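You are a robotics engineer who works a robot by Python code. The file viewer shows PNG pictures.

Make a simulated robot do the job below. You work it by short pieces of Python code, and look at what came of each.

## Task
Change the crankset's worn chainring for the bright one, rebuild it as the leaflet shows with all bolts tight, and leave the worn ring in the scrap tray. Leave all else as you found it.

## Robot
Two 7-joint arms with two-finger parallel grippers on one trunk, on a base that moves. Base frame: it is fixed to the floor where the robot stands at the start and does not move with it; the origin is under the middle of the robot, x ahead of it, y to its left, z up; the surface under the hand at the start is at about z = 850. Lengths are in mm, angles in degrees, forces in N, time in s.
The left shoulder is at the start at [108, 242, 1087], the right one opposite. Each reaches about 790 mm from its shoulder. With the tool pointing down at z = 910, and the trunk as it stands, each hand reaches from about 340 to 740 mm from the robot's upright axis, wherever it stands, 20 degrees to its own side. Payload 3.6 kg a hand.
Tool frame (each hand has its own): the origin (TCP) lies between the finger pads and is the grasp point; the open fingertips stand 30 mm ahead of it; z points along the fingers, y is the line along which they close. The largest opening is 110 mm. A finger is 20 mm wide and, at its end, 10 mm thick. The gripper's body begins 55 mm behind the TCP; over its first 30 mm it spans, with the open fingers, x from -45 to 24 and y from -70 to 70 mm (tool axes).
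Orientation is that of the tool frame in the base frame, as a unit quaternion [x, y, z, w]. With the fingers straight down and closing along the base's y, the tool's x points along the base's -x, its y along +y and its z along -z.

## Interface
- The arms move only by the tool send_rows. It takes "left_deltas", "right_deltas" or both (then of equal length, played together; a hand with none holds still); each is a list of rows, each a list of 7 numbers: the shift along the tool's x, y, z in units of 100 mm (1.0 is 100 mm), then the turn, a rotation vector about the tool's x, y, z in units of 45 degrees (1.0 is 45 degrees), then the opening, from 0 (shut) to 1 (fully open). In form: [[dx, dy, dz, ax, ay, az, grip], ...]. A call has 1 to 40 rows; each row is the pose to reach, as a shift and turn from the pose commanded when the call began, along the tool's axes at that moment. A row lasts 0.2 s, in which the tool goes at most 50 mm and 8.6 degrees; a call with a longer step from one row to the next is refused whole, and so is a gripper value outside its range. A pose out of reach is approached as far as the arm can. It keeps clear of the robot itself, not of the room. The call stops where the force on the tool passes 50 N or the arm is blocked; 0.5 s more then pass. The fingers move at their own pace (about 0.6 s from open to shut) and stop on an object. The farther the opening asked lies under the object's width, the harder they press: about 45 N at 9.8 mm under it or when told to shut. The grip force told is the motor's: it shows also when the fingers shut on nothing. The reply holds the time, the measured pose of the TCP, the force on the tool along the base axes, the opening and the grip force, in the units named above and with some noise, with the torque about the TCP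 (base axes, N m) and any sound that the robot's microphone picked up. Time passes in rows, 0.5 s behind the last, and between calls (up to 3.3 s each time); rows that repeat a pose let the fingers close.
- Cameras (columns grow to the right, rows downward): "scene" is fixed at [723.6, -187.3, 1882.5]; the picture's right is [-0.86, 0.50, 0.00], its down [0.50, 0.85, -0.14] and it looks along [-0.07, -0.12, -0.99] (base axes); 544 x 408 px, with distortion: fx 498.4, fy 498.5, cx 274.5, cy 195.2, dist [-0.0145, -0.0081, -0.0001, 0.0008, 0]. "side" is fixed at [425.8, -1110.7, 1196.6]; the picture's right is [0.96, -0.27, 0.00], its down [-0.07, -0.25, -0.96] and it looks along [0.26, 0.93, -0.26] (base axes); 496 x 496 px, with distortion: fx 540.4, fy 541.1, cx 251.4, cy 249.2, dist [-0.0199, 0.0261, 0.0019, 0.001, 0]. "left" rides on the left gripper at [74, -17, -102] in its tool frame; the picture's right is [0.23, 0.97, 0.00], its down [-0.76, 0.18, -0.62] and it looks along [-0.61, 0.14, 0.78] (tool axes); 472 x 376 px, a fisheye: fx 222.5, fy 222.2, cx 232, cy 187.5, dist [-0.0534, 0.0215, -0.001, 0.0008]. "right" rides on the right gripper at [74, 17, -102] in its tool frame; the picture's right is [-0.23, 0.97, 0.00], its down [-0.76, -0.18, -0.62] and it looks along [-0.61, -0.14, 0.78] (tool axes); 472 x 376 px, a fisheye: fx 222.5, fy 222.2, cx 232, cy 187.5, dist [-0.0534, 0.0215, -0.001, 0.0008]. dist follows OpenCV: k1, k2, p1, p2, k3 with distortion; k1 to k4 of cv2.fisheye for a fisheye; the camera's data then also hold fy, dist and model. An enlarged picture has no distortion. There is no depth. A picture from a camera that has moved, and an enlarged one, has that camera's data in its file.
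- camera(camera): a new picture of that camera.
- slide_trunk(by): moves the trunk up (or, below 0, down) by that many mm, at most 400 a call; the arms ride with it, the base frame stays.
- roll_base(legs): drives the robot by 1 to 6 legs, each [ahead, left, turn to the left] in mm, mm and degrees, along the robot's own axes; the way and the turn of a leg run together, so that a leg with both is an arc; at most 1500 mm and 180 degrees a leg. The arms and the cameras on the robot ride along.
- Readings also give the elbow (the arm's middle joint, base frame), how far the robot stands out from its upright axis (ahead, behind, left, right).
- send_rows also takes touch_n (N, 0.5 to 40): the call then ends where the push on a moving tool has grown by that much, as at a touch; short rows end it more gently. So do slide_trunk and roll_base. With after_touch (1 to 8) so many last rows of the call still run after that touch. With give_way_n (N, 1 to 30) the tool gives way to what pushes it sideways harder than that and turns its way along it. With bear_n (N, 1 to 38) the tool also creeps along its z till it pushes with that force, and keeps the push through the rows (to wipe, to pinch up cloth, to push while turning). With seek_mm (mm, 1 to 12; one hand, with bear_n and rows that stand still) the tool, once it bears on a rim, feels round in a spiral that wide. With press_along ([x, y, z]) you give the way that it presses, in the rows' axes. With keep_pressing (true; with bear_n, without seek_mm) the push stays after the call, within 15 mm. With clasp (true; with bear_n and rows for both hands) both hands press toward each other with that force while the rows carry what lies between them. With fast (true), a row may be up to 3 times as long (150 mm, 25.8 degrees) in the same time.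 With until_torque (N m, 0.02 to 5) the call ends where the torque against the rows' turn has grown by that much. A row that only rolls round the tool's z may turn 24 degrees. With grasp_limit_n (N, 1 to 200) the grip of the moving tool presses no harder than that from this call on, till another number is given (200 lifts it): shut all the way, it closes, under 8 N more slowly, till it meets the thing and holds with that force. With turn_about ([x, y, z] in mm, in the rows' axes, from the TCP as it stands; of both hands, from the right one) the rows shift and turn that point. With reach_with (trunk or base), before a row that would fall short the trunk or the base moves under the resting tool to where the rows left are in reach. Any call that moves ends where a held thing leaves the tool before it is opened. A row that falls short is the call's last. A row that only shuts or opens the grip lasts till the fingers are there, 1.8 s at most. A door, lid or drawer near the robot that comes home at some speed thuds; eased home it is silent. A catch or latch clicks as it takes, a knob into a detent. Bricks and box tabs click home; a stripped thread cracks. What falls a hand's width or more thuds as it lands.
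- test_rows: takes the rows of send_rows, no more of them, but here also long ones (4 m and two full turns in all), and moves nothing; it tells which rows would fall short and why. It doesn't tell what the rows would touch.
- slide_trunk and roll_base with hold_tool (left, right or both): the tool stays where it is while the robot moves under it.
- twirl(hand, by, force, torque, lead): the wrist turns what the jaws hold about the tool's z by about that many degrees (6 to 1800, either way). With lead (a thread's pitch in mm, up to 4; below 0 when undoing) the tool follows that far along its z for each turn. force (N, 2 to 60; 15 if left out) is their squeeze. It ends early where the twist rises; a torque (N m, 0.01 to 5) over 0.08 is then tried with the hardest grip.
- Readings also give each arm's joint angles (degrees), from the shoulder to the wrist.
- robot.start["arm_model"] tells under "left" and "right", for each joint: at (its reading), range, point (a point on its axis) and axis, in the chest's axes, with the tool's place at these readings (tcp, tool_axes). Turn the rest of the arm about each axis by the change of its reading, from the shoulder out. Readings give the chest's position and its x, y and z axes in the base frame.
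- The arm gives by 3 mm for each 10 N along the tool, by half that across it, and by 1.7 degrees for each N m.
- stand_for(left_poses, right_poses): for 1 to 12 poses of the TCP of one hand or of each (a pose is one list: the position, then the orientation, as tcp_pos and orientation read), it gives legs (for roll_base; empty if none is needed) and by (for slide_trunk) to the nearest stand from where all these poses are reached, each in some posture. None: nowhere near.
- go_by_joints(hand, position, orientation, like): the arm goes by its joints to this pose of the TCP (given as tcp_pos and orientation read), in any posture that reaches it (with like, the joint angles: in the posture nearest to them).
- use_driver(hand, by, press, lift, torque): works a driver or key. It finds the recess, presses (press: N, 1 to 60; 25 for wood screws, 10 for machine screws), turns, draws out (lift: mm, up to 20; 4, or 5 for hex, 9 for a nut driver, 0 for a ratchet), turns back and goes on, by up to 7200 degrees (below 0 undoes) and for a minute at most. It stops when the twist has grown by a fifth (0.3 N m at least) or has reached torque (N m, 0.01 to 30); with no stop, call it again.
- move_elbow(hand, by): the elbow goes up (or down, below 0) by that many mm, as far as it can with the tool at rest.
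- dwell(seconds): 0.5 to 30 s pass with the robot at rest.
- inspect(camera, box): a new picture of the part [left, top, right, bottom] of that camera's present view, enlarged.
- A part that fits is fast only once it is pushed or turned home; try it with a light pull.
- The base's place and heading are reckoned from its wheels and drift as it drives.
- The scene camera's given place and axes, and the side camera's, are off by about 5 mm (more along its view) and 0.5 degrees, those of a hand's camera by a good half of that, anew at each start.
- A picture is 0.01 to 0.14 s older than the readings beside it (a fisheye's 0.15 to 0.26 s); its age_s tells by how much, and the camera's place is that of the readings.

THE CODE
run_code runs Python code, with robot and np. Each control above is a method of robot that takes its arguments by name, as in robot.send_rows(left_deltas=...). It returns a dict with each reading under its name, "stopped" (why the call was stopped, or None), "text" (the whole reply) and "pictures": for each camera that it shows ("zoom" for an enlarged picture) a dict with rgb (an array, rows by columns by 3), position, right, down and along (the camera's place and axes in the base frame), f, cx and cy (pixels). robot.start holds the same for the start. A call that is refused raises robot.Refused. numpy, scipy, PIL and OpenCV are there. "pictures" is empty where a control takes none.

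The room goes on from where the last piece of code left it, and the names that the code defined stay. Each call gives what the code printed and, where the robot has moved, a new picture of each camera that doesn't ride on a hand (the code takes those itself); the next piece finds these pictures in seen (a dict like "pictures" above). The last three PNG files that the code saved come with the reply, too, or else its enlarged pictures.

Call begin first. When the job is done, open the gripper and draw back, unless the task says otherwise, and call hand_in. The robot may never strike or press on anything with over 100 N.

Request:
begin()

```text
The code runs in /workdir/runs/start0.
clock: 0.0
left_tcp_pos: [401.0, 95.0, 1041.9]
left_orientation: [0.001, 1.0, -0.001, 0.0]
left_wrist_force: [0.5, -0.2, -0.2]
left_torque: [-0.01, 0.0, -0.03]
left_finger_gap: 110.4
left_grasp_force: 0.0
left_joint angles: [133.3, 31.5, -92.9, 118.3, 152.5, -108.5, 120.8]
left_elbow: [355.5, 379.3, 1222.4]
right_tcp_pos: [417.5, -290.1, 1109.5]
right_orientation: [0.0, 1.0, -0.001, 0.001]
right_wrist_force: [0.3, -0.4, -0.5]
right_torque: [0.01, 0.01, 0.04]
right_finger_gap: 109.9
right_grasp_force: 0.1
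right_joint angles: [157.1, 58.9, -112.8, 113.5, -101.9, 126.9, -172.5]
right_elbow: [223.7, -496.4, 1225.8]
trunk travel left (down, up): [-204.0, 559.0]
robot x, y, heading: [-1.3, -1.2, -0.1]
stands out: [472.0, 270.0, 439.0, 568.0]
chest position: [88.9, -1.1, 1091.1]
chest axes: [[0.9691, 0.0, -0.2466], [0.0, 1.0, 0.0001], [0.2466, -0.0001, 0.9691]]
at 0 s; pictures: scene, side
```

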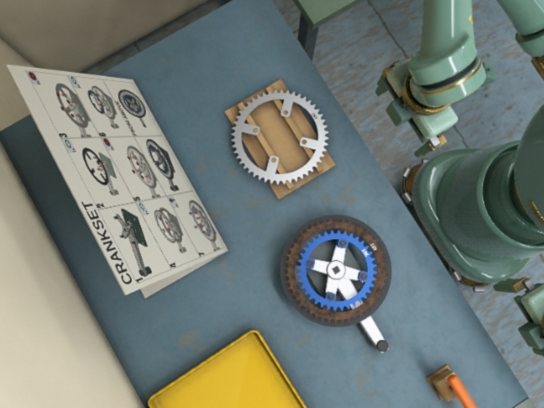

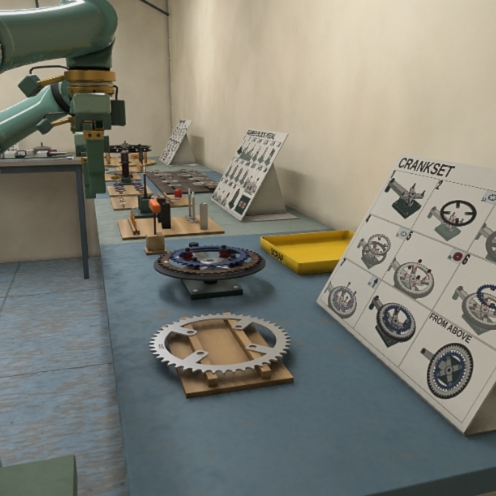

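```python
from PIL import Image
import os, json
def save(p,name,scale=1):
    im=Image.fromarray(p['rgb'])
    if scale!=1: im=im.resize((int(im.width*scale),int(im.height*scale)),Image.LANCZOS)
    im.save(name)
r=robot.inspect(camera='side',box=[310,140,496,440]); save(r['pictures']['zoom'],'a.png'); print(r['text'], r['pictures']['zoom']['rgb'].shape)
r=robot.inspect(camera='scene',box=[0,55,240,305]); save(r['pictures']['zoom'],'b.png')
r=robot.inspect(camera='scene',box=[270,205,410,365]); save(r['pictures']['zoom'],'c.png')
print({k:(v if k!='rgb' else v.shape) for k,v in r['pictures']['zoom'].items()})
print(robot.start.keys())
print(robot.start['arm_model'])
```

```text
1.65 times; it has an f, cx and cy of its own (496, 496, 3)
{'position': array([ 723.6, -187.3, 1882.5]), 'right': array([-0.8634,  0.5045,  0.    ]), 'down': array([ 0.4994,  0.8548, -0.1414]), 'along': array([-0.0713, -0.1221, -0.99  ]), 'f': 1271.9, 'cx': 104.4, 'cy': -25.1, 'age_s': 0.086, 'rgb': (410, 544, 3)}
dict_keys(['stopped', 'text', 'clock', 'left_tcp_pos', 'left_orientation', 'left_wrist_force', 'left_torque', 'left_finger_gap', 'left_grasp_force', 'left_joint angles', 'left_elbow', 'right_tcp_pos', 'right_orientation', 'right_wrist_force', 'right_torque', 'right_finger_gap', 'right_grasp_force', 'right_joint angles', 'right_elbow', 'trunk travel left (down, up)', 'robot x, y, heading', 'stands out', 'chest position', 'chest axes', 'pictures', 'arm_model'])
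{'left': {'at': [133.31, 31.5, -92.89, 118.31, 152.48, -108.54, 120.83], 'range': [[-66.0, 170.0], [-23.0, 147.0], [-147.0, 147.0], [2.0, 144.0], [-164.0, 164.0], [-164.0, 164.0], [-172.0, 172.0]], 'point': [[19.3, 173.8, 0.1], [19.3, 241.8, 0.1], [77.4, 290.7, 54.9], [224.8, 380.0, 192.1], [253.0, 289.7, 212.1], [266.8, 94.4, 213.2], [280.3, 94.4, 159.9]], 'axis': [[0.0, -1.0, 0.0001], [-0.6864, 0.0001, 0.7272], [-0.6201, -0.5225, -0.5852], [0.6664, 0.043, -0.7444], [-0.0705, 0.9975, -0.0056], [-0.844, 0.4434, 0.3018], [-0.2462, -0.0002, 0.9692]], 'slides': [False, False, False, False, False, False, False], 'tcp': [313.6, 94.4, 29.0], 'tool_axes': [[-0.9692, -0.0003, -0.2462], [-0.0003, 1.0, 0.0001], [0.2462, 0.0002, -0.9692]]}, 'right': {'at': [157.13, 58.95, -112.78, 113.48, -101.9, 126.86, -172.46], 'range': [[-66.0, 170.0], [-23.0, 147.0], [-147.0, 147.0], [2.0, 144.0], [-164.0, 164.0], [-164.0, 164.0], [-172.0, 172.0]], 'point': [[19.3, -173.6, 0.2], [19.3, -241.6, 0.2], [38.0, -321.8, 44.7], [101.1, -495.0, 165.4], [162.9, -440.8, 216.2], [266.4, -288.5, 282.8], [280.0, -288.5, 229.5]], 'axis': [[0.0, -1.0, 0.0001], [0.9216, -0.0001, -0.3882], [0.2002, -0.8567, 0.4754], [-0.721, 0.1998, 0.6635], [0.5287, 0.7775, 0.3404], [0.0136, 0.8585, -0.5127], [0.2465, 0.0, -0.9691]], 'slides': [False, False, False, False, False, False, False], 'tcp': [313.3, -288.5, 98.7], 'tool_axes': [[-0.9691, 0.0006, -0.2465], [0.0005, 1.0, 0.0001], [0.2465, 0.0, -0.9691]]}}
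at 0 s; pictures: a.png, b.png, c.png
```

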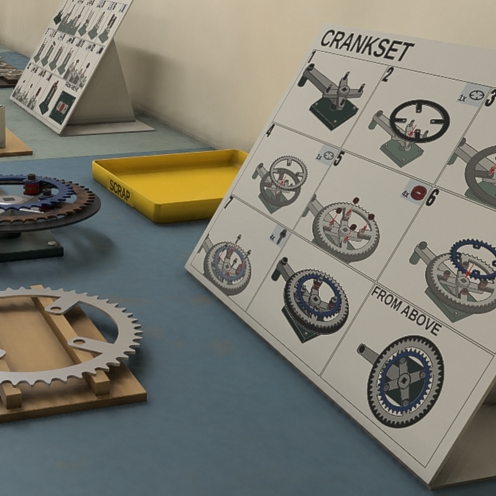

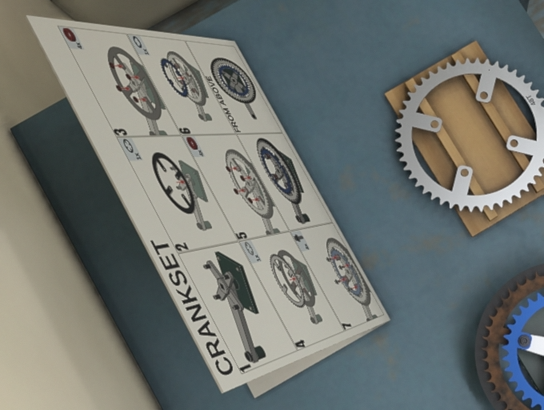

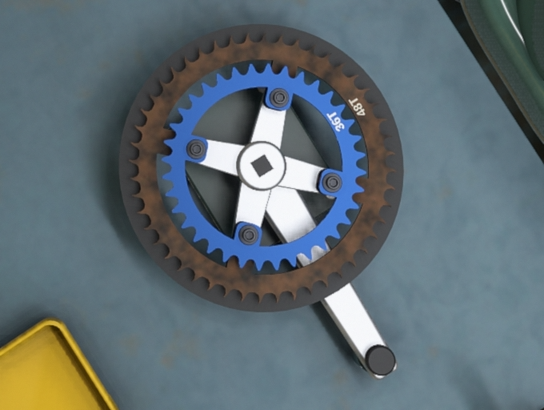

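```python
r=robot.inspect(camera='side',box=[140,225,280,305]); save(r['pictures']['zoom'],'a.png',2); print(r['text'])
r=robot.inspect(camera='side',box=[140,295,300,405]); save(r['pictures']['zoom'],'b.png',2)
r=robot.inspect(camera='side',box=[110,160,240,260]); save(r['pictures']['zoom'],'c.png',2)
r=robot.camera(camera='left'); L=r['pictures']['left']
print({k:(v if k!='rgb' else v.shape) for k,v in L.items()})
```

```text
3.54 times; it has an f, cx and cy of its own
{'position': array([ 326.9,   77.4, 1144.6]), 'right': array([-2.277e-01,  9.738e-01,  1.000e-04]), 'down': array([0.7626, 0.1782, 0.6219]), 'along': array([ 0.6055,  0.1417, -0.7831]), 'f': 222.5, 'cx': 232.0, 'cy': 187.5, 'fy': 222.2, 'dist': array([-0.0534,  0.0215, -0.001 ,  0.0008]), 'model': 'fisheye', 'age_s': 0.217, 'rgb': (376, 472, 3)}
at 0 s; pictures: a.png, b.png, c.png
```

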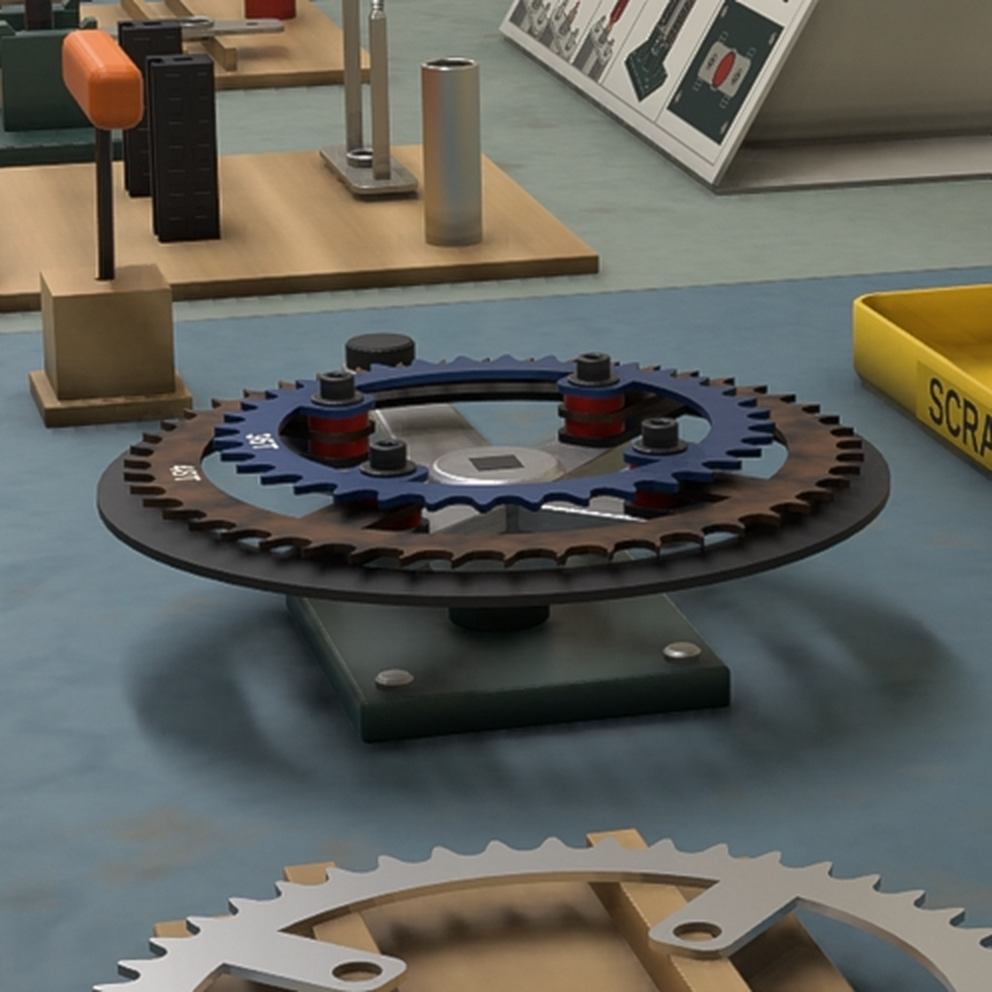

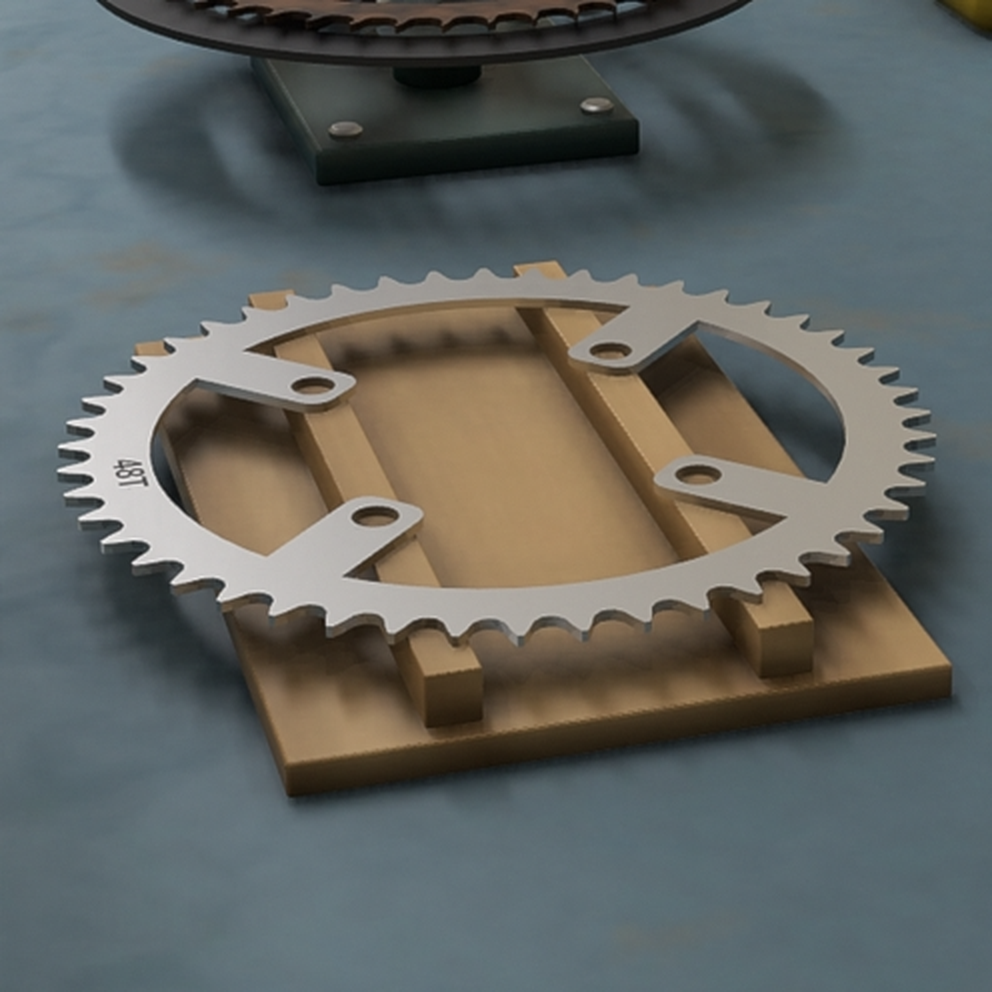

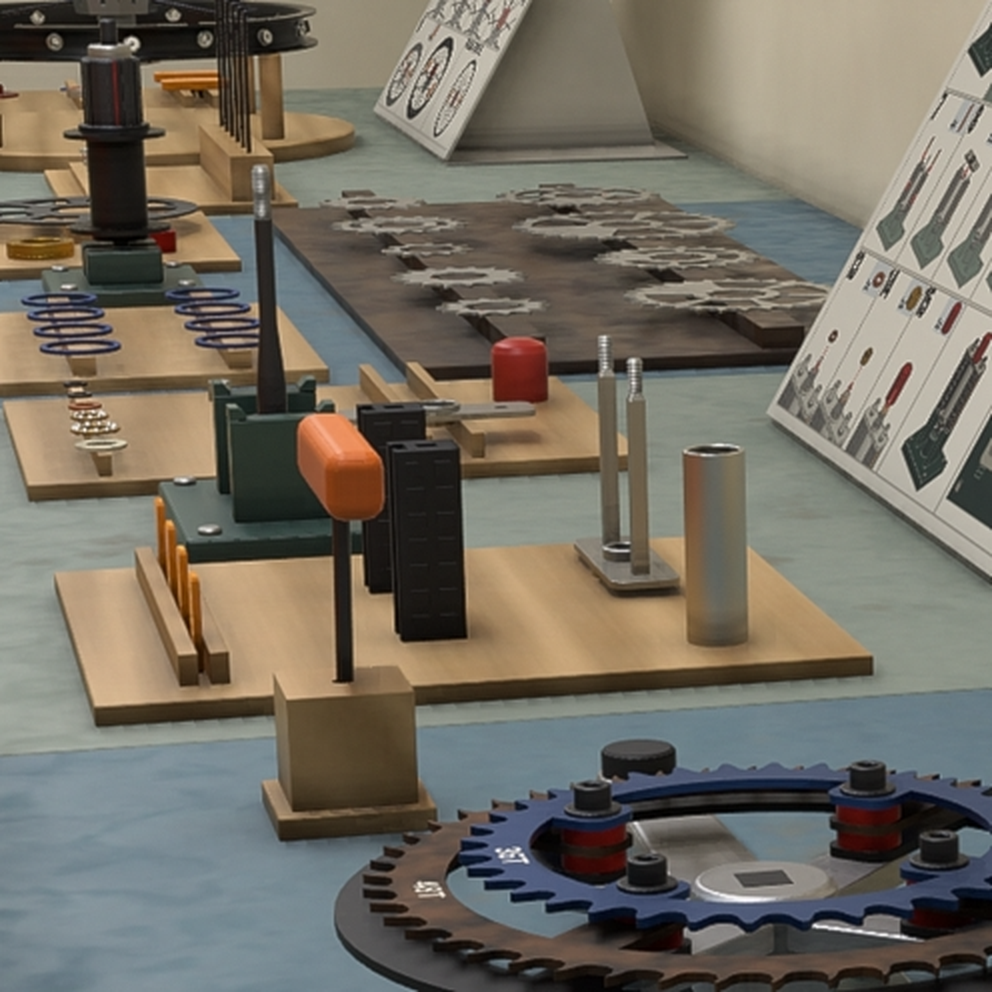

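```python
r=robot.camera(camera='left'); save(r['pictures']['left'],'a.png',2)
r=robot.camera(camera='right'); save(r['pictures']['right'],'b.png',2)
r=robot.inspect(camera='scene',box=[410,340,500,408]); save(r['pictures']['zoom'],'c.png',1.5)
```

```text
at 0 s; pictures: a.png, b.png, c.png
```

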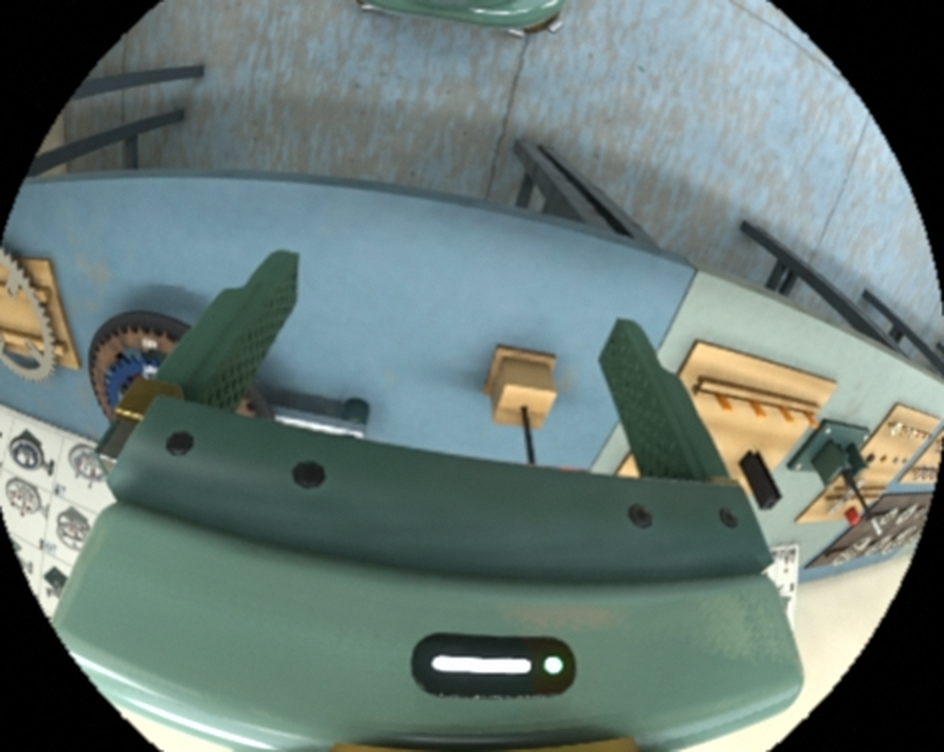

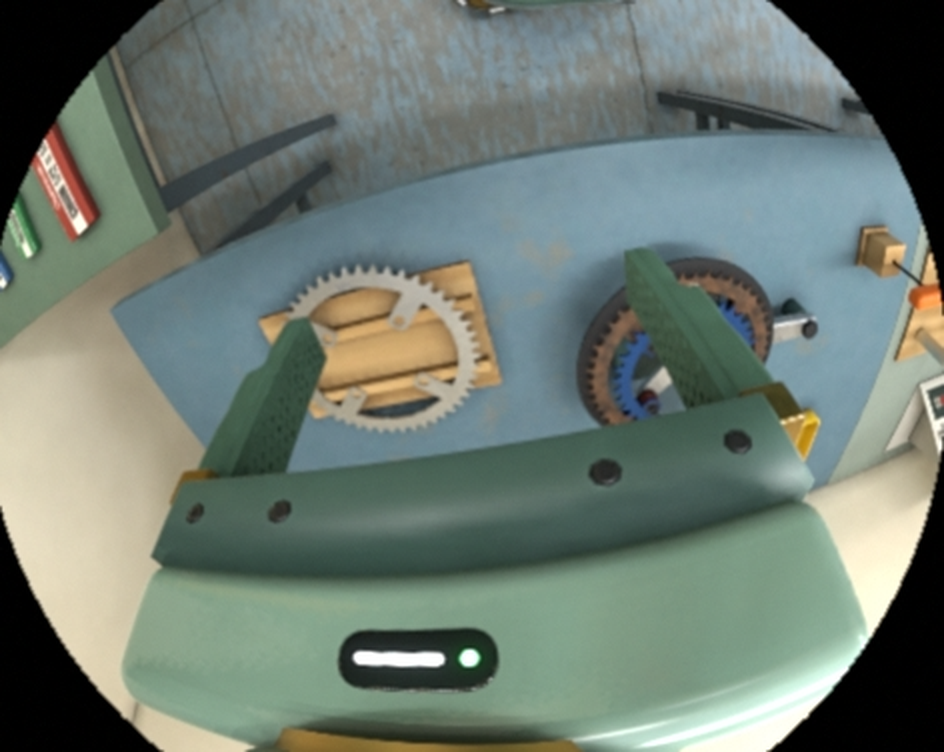

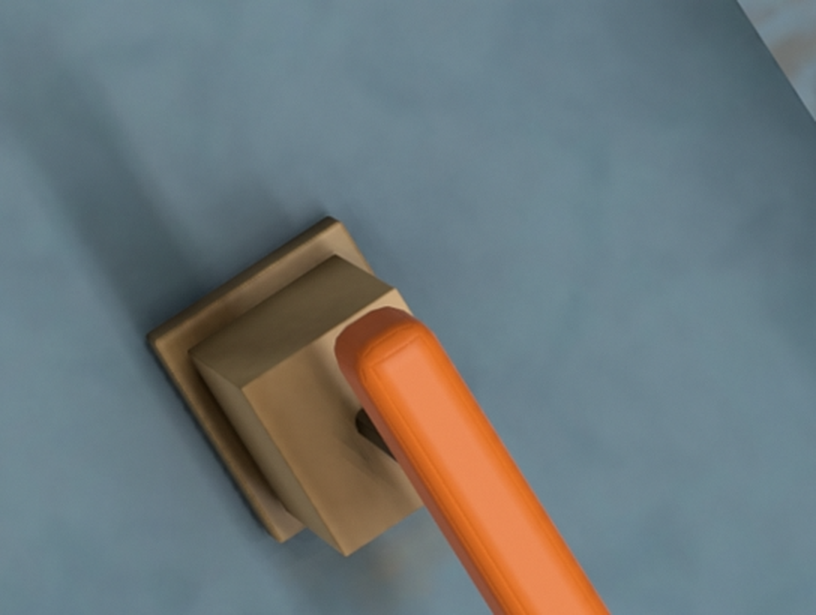

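```python
r=robot.inspect(camera='side',box=[365,155,496,270]); save(r['pictures']['zoom'],'a.png',2); print(r['text'])
r=robot.inspect(camera='side',box=[320,215,440,335]); save(r['pictures']['zoom'],'b.png',2)
r=robot.inspect(camera='side',box=[366,280,496,410]); save(r['pictures']['zoom'],'c.png',2)
```

```text
3.77 times; it has an f, cx and cy of its own
at 0 s; pictures: a.png, b.png, c.png
```

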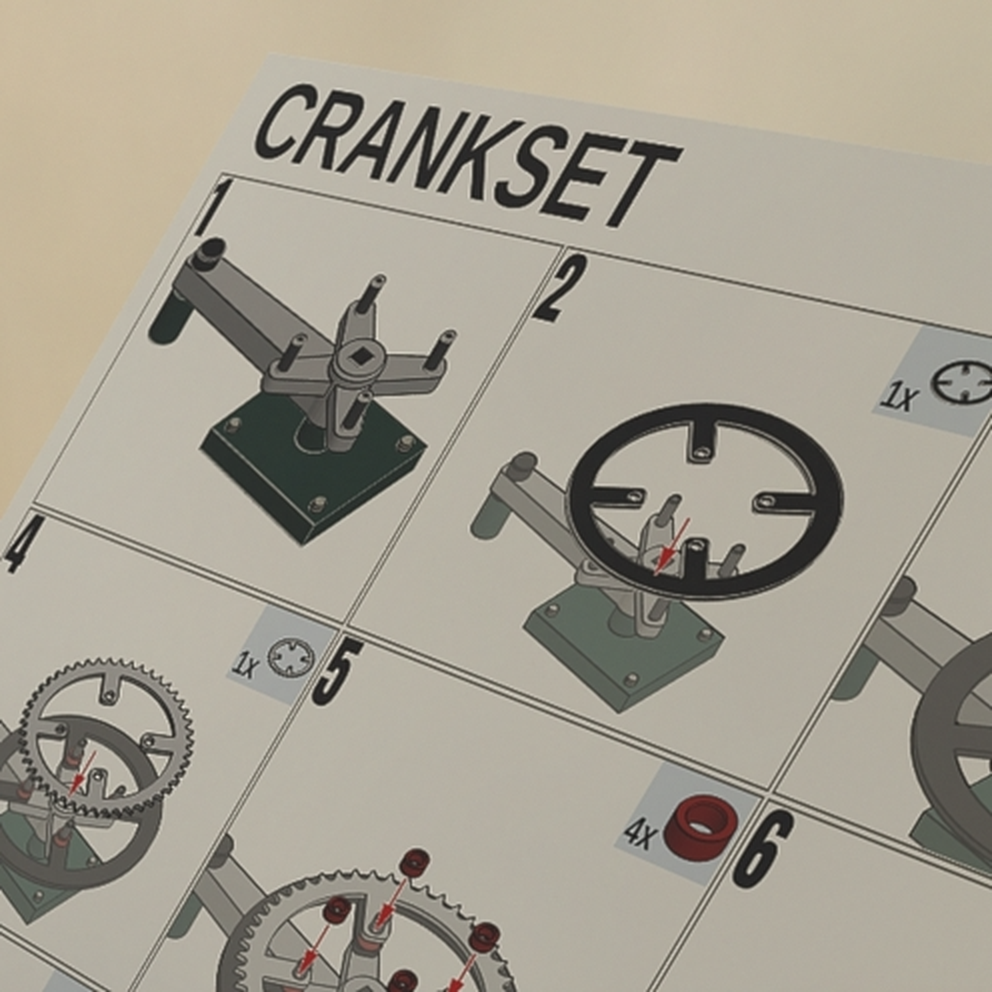

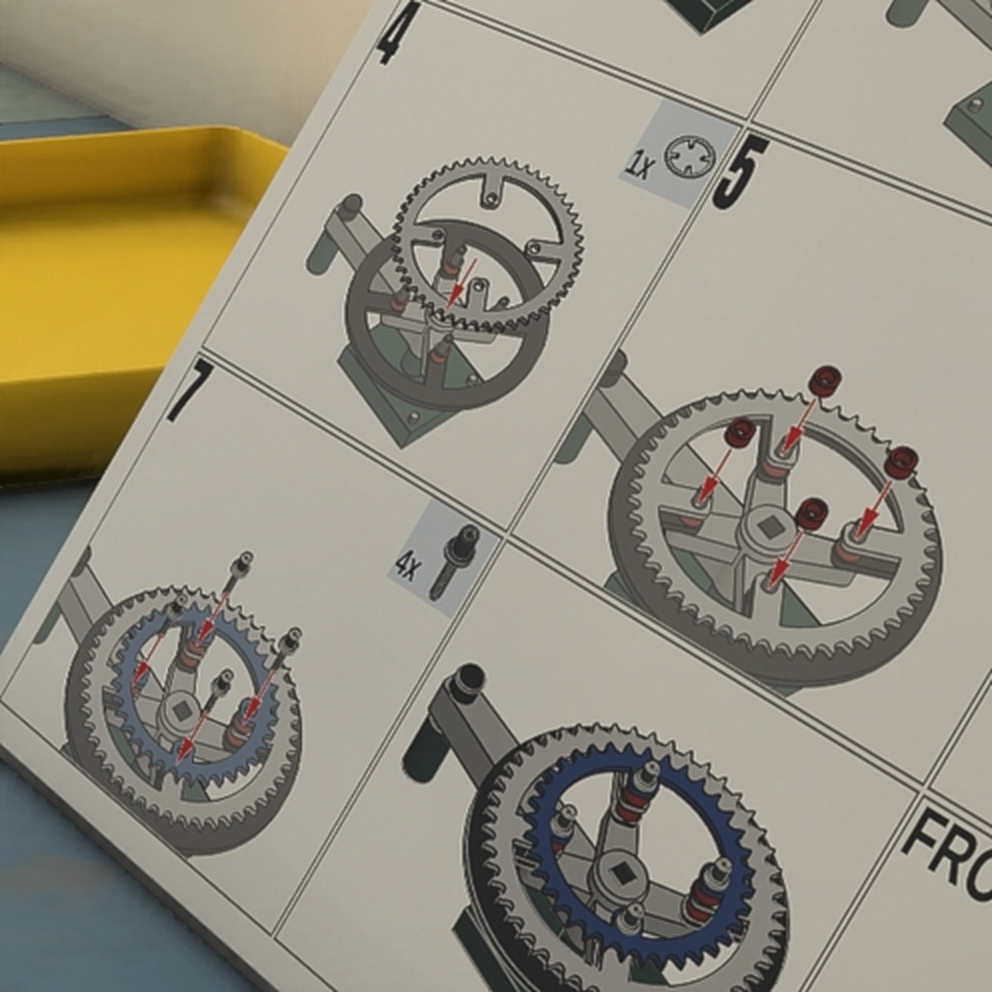

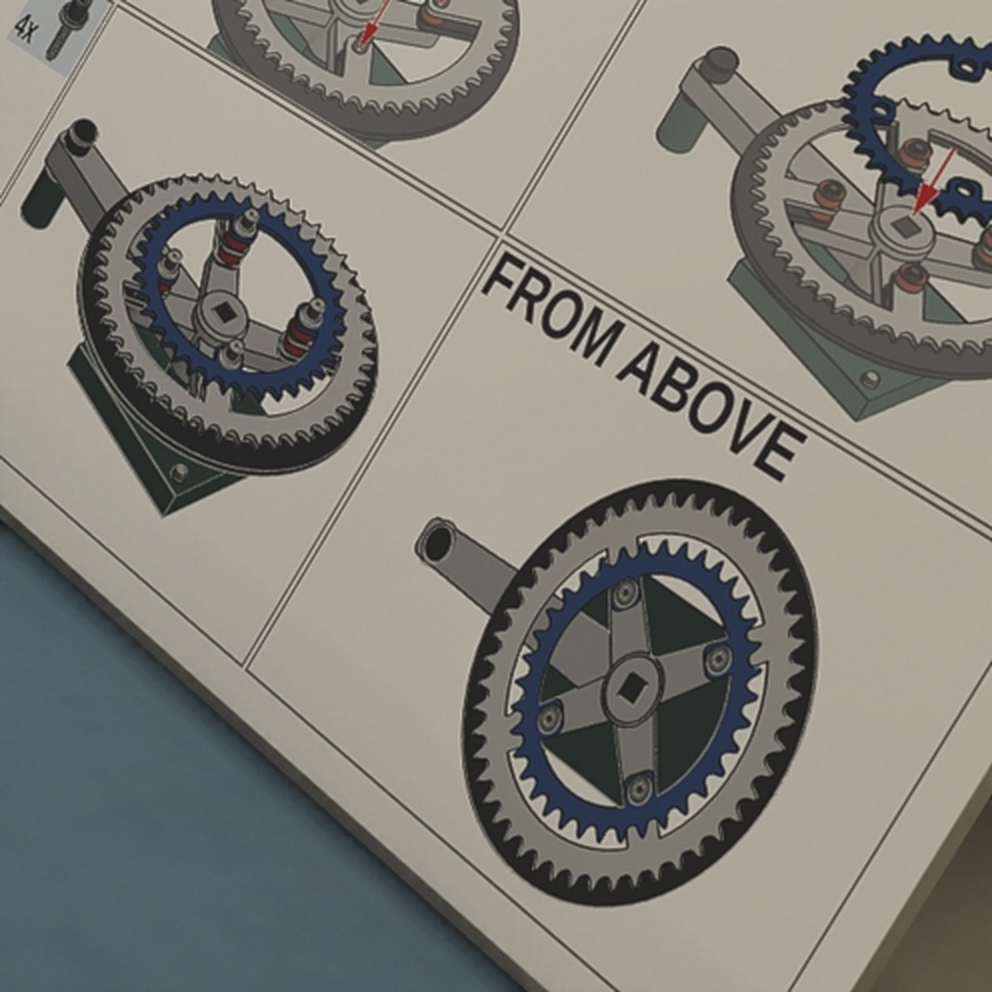

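```python
def rot(p,name,ang,scale=2):
    im=Image.fromarray(p['rgb']); im=im.resize((im.width*scale,im.height*scale),Image.LANCZOS).rotate(ang,Image.BICUBIC,expand=True); im.save(name)
r=robot.inspect(camera='scene',box=[15,60,155,165]); rot(r['pictures']['zoom'],'a.png',-118); print(r['text'])
r=robot.inspect(camera='scene',box=[55,125,195,230]); rot(r['pictures']['zoom'],'b.png',-118)
r=robot.inspect(camera='scene',box=[90,185,230,290]); rot(r['pictures']['zoom'],'c.png',-118)
```

```text
3.84 times; it has an f, cx and cy of its own
at 0 s; pictures: a.png, b.png, c.png
```

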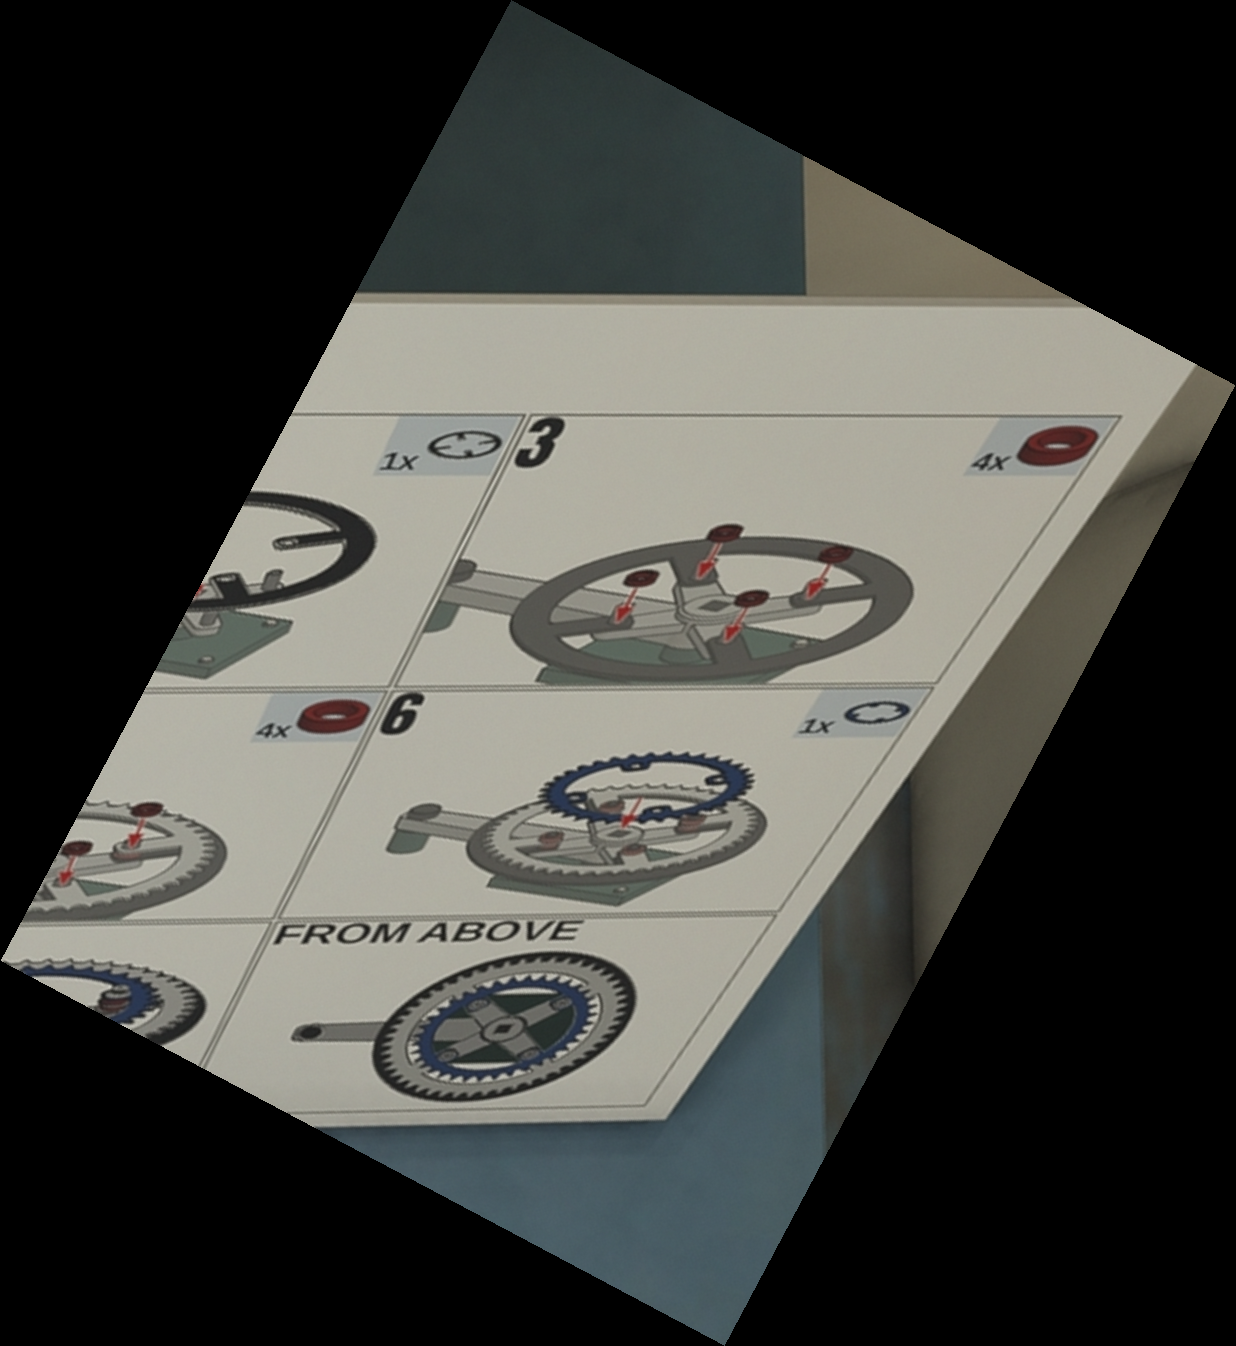

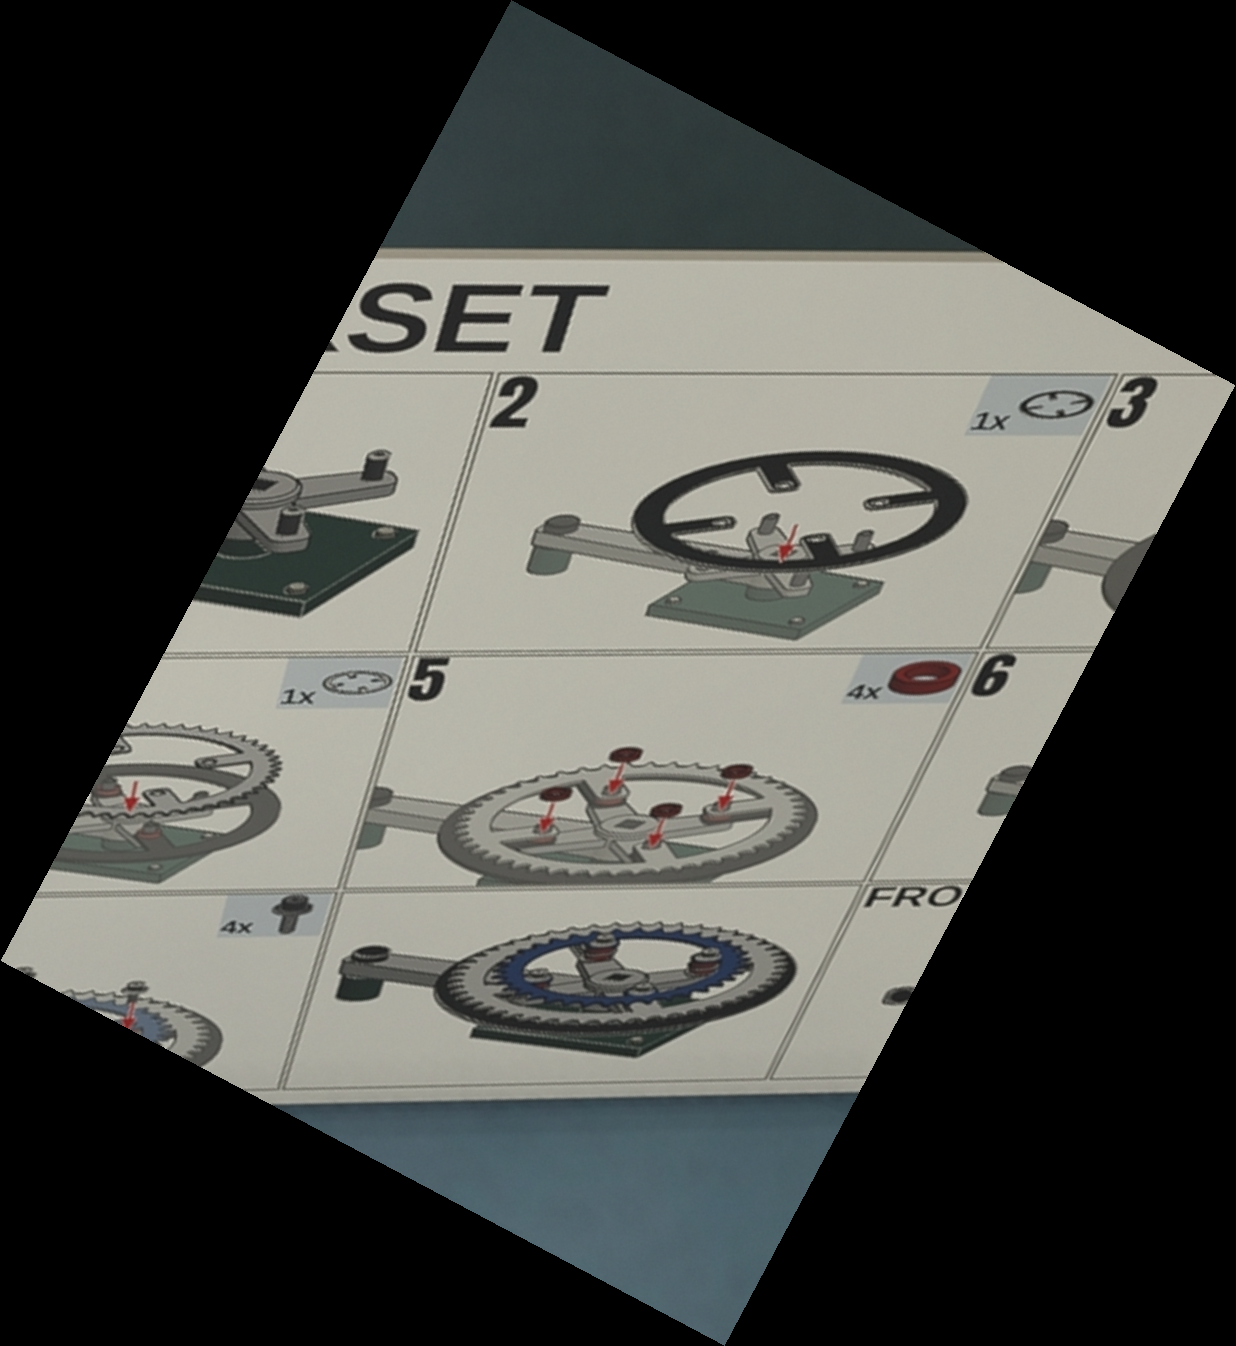

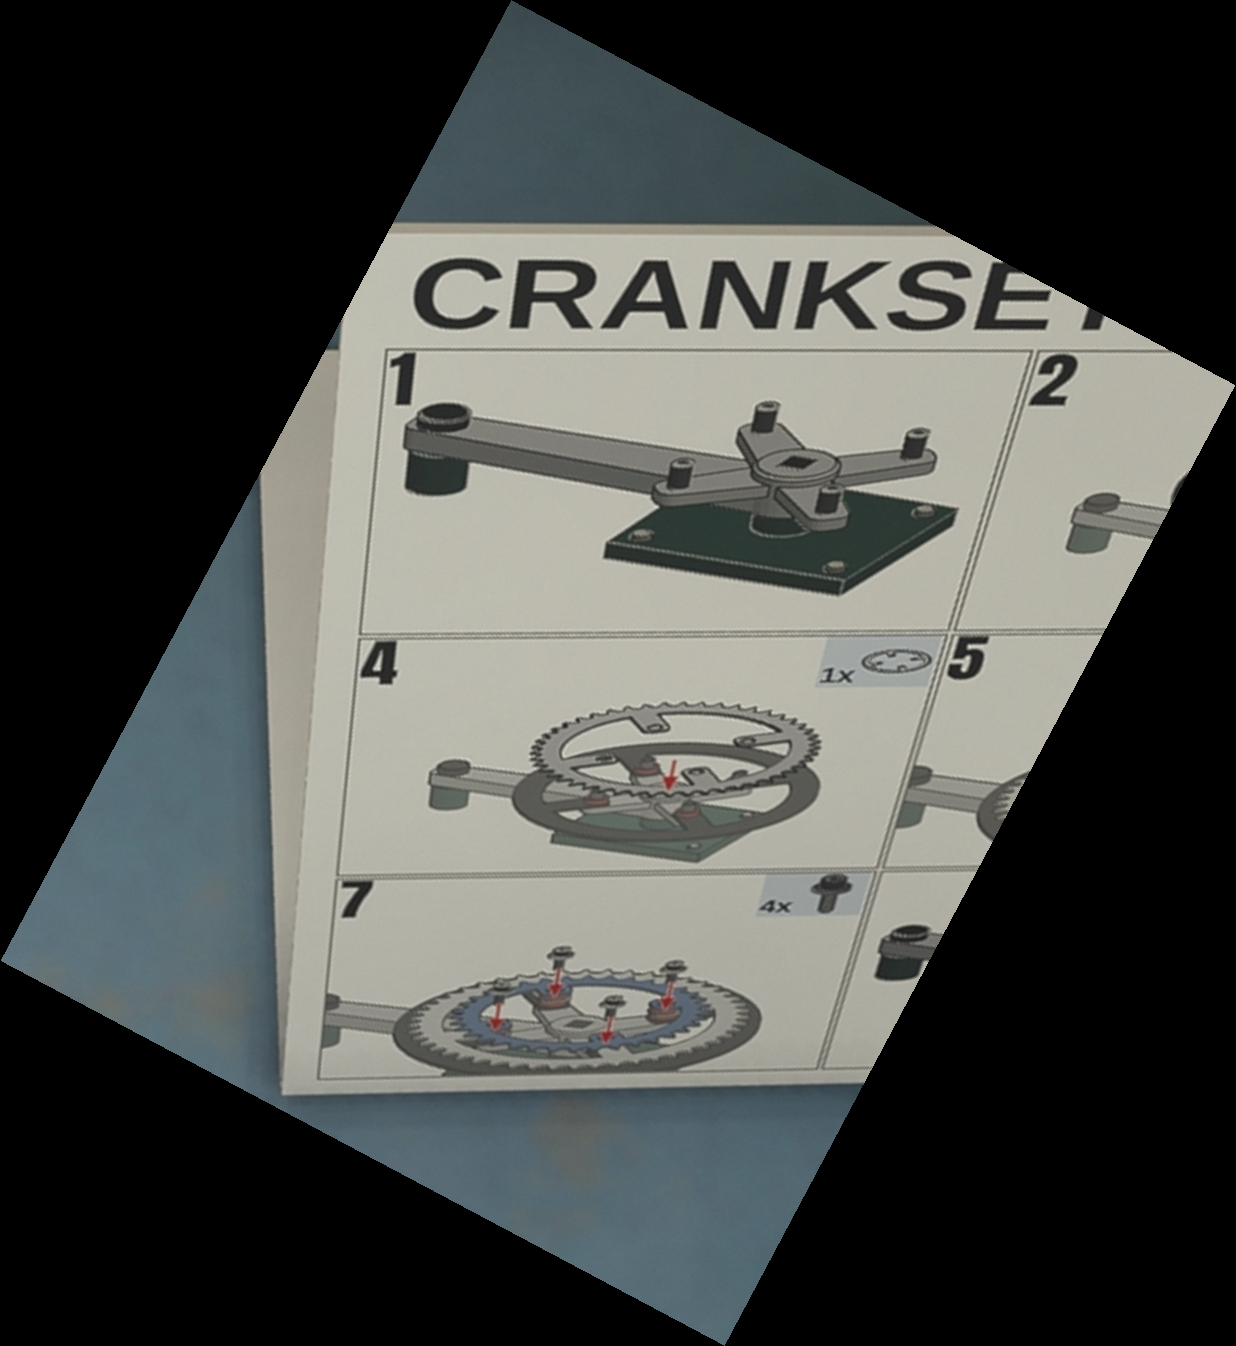

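```python
import cv2, time
from scipy.spatial.transform import Rotation as Rot
from scipy.optimize import least_squares
from PIL import ImageDraw
np.set_printoptions(precision=2,suppress=True,linewidth=160)
def axes(p):
    M=np.array([p['right'],p['down'],p['along']],float).T
    U,_,Vt=np.linalg.svd(M); return U@Vt
def ray(p,u,v):
    f=p['f']; fy=p.get('fy',f)
    x=(u-p['cx'])/f; y=(v-p['cy'])/fy
    if 'dist' in p and p.get('dist') is not None:
        K=np.array([[f,0,p['cx']],[0,fy,p['cy']],[0,0,1.]])
        pt=np.array([[[u,v]]],float)
        if p.get('model')=='fisheye': x,y=cv2.fisheye.undistortPoints(pt,K,np.array(p['dist'],float))[0,0]
        else: x,y=cv2.undistortPoints(pt,K,np.array(p['dist'],float))[0,0]
    d=axes(p)@np.array([x,y,1.]); return np.array(p['position'],float),d/np.linalg.norm(d)
def proj(p,P):
    P=np.atleast_2d(np.array(P,float)); q=(P-np.array(p['position']))@axes(p)
    f=p['f']; fy=p.get('fy',f)
    if 'dist' in p and p.get('dist') is not None:
        K=np.array([[f,0,p['cx']],[0,fy,p['cy']],[0,0,1.]])
        if p.get('model')=='fisheye': o=cv2.fisheye.projectPoints(q[None],np.zeros(3),np.zeros(3),K,np.array(p['dist'],float))[0][0]
        else: o=cv2.projectPoints(q,np.zeros(3),np.zeros(3),K,np.array(p['dist'],float))[0][:,0]
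    else: o=np.c_[p['cx']+f*q[:,0]/q[:,2],p['cy']+fy*q[:,1]/q[:,2]]
    return o[0] if len(o)==1 else o
def onz(p,u,v,z):
    o,d=ray(p,u,v); return o+d*(z-o[2])/d[2]
def tri(rays):
    A=np.zeros((3,3)); b=np.zeros(3)
    for o,d in rays:
        M=np.eye(3)-np.outer(d,d); A+=M; b+=M@o
    P=np.linalg.solve(A,b)
    return P,[np.linalg.norm(np.cross(P-o,d)) for o,d in rays]
def zoom(cam,box,name=None,scale=2):
    r=robot.inspect(camera=cam,box=[int(round(b)) for b in box]); p=r['pictures']['zoom']
    if name: save(p,name,scale)
    return p
def s2(u,s=2): return (u+0.5)/s-0.5
S0=robot.camera(camera='scene')['pictures']['scene']; D0=robot.camera(camera='side')['pictures']['side']
print({k:(v if k!='rgb' else v.shape) for k,v in S0.items()})
zs=zoom('scene',[291,236,381,304],'a.png'); zd=zoom('side',[168,220,250,302],'b.png')
print({k:(v if k!='rgb' else v.shape) for k,v in zs.items()});print({k:(v if k!='rgb' else v.shape) for k,v in zd.items()})
zb=zoom('scene',[212,85,348,187],'c.png')
```

```text
{'position': array([ 723.6, -187.3, 1882.5]), 'right': array([-0.86,  0.5 ,  0.  ]), 'down': array([ 0.5 ,  0.85, -0.14]), 'along': array([-0.07, -0.12, -0.99]), 'f': 498.4, 'cx': 274.5, 'cy': 195.2, 'fy': 498.5, 'dist': array([-0.01, -0.01, -0.  ,  0.  ,  0.  ]), 'model': 'radial', 'age_s': 0.086, 'rgb': (408, 544, 3)}
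{'position': array([ 723.6, -187.3, 1882.5]), 'right': array([-0.86,  0.5 ,  0.  ]), 'down': array([ 0.5 ,  0.85, -0.14]), 'along': array([-0.07, -0.12, -0.99]), 'f': 2996.6, 'cx': -98.2, 'cy': -245.1, 'age_s': 0.086, 'rgb': (410, 544, 3)}
{'position': array([  425.8, -1110.7,  1196.6]), 'right': array([ 0.96, -0.27,  0.  ]), 'down': array([-0.07, -0.25, -0.96]), 'along': array([ 0.26,  0.93, -0.26]), 'f': 3265.2, 'cx': 504.2, 'cy': 177.0, 'age_s': 0.112, 'rgb': (496, 496, 3)}
at 0 s; pictures: a.png, b.png, c.png
```

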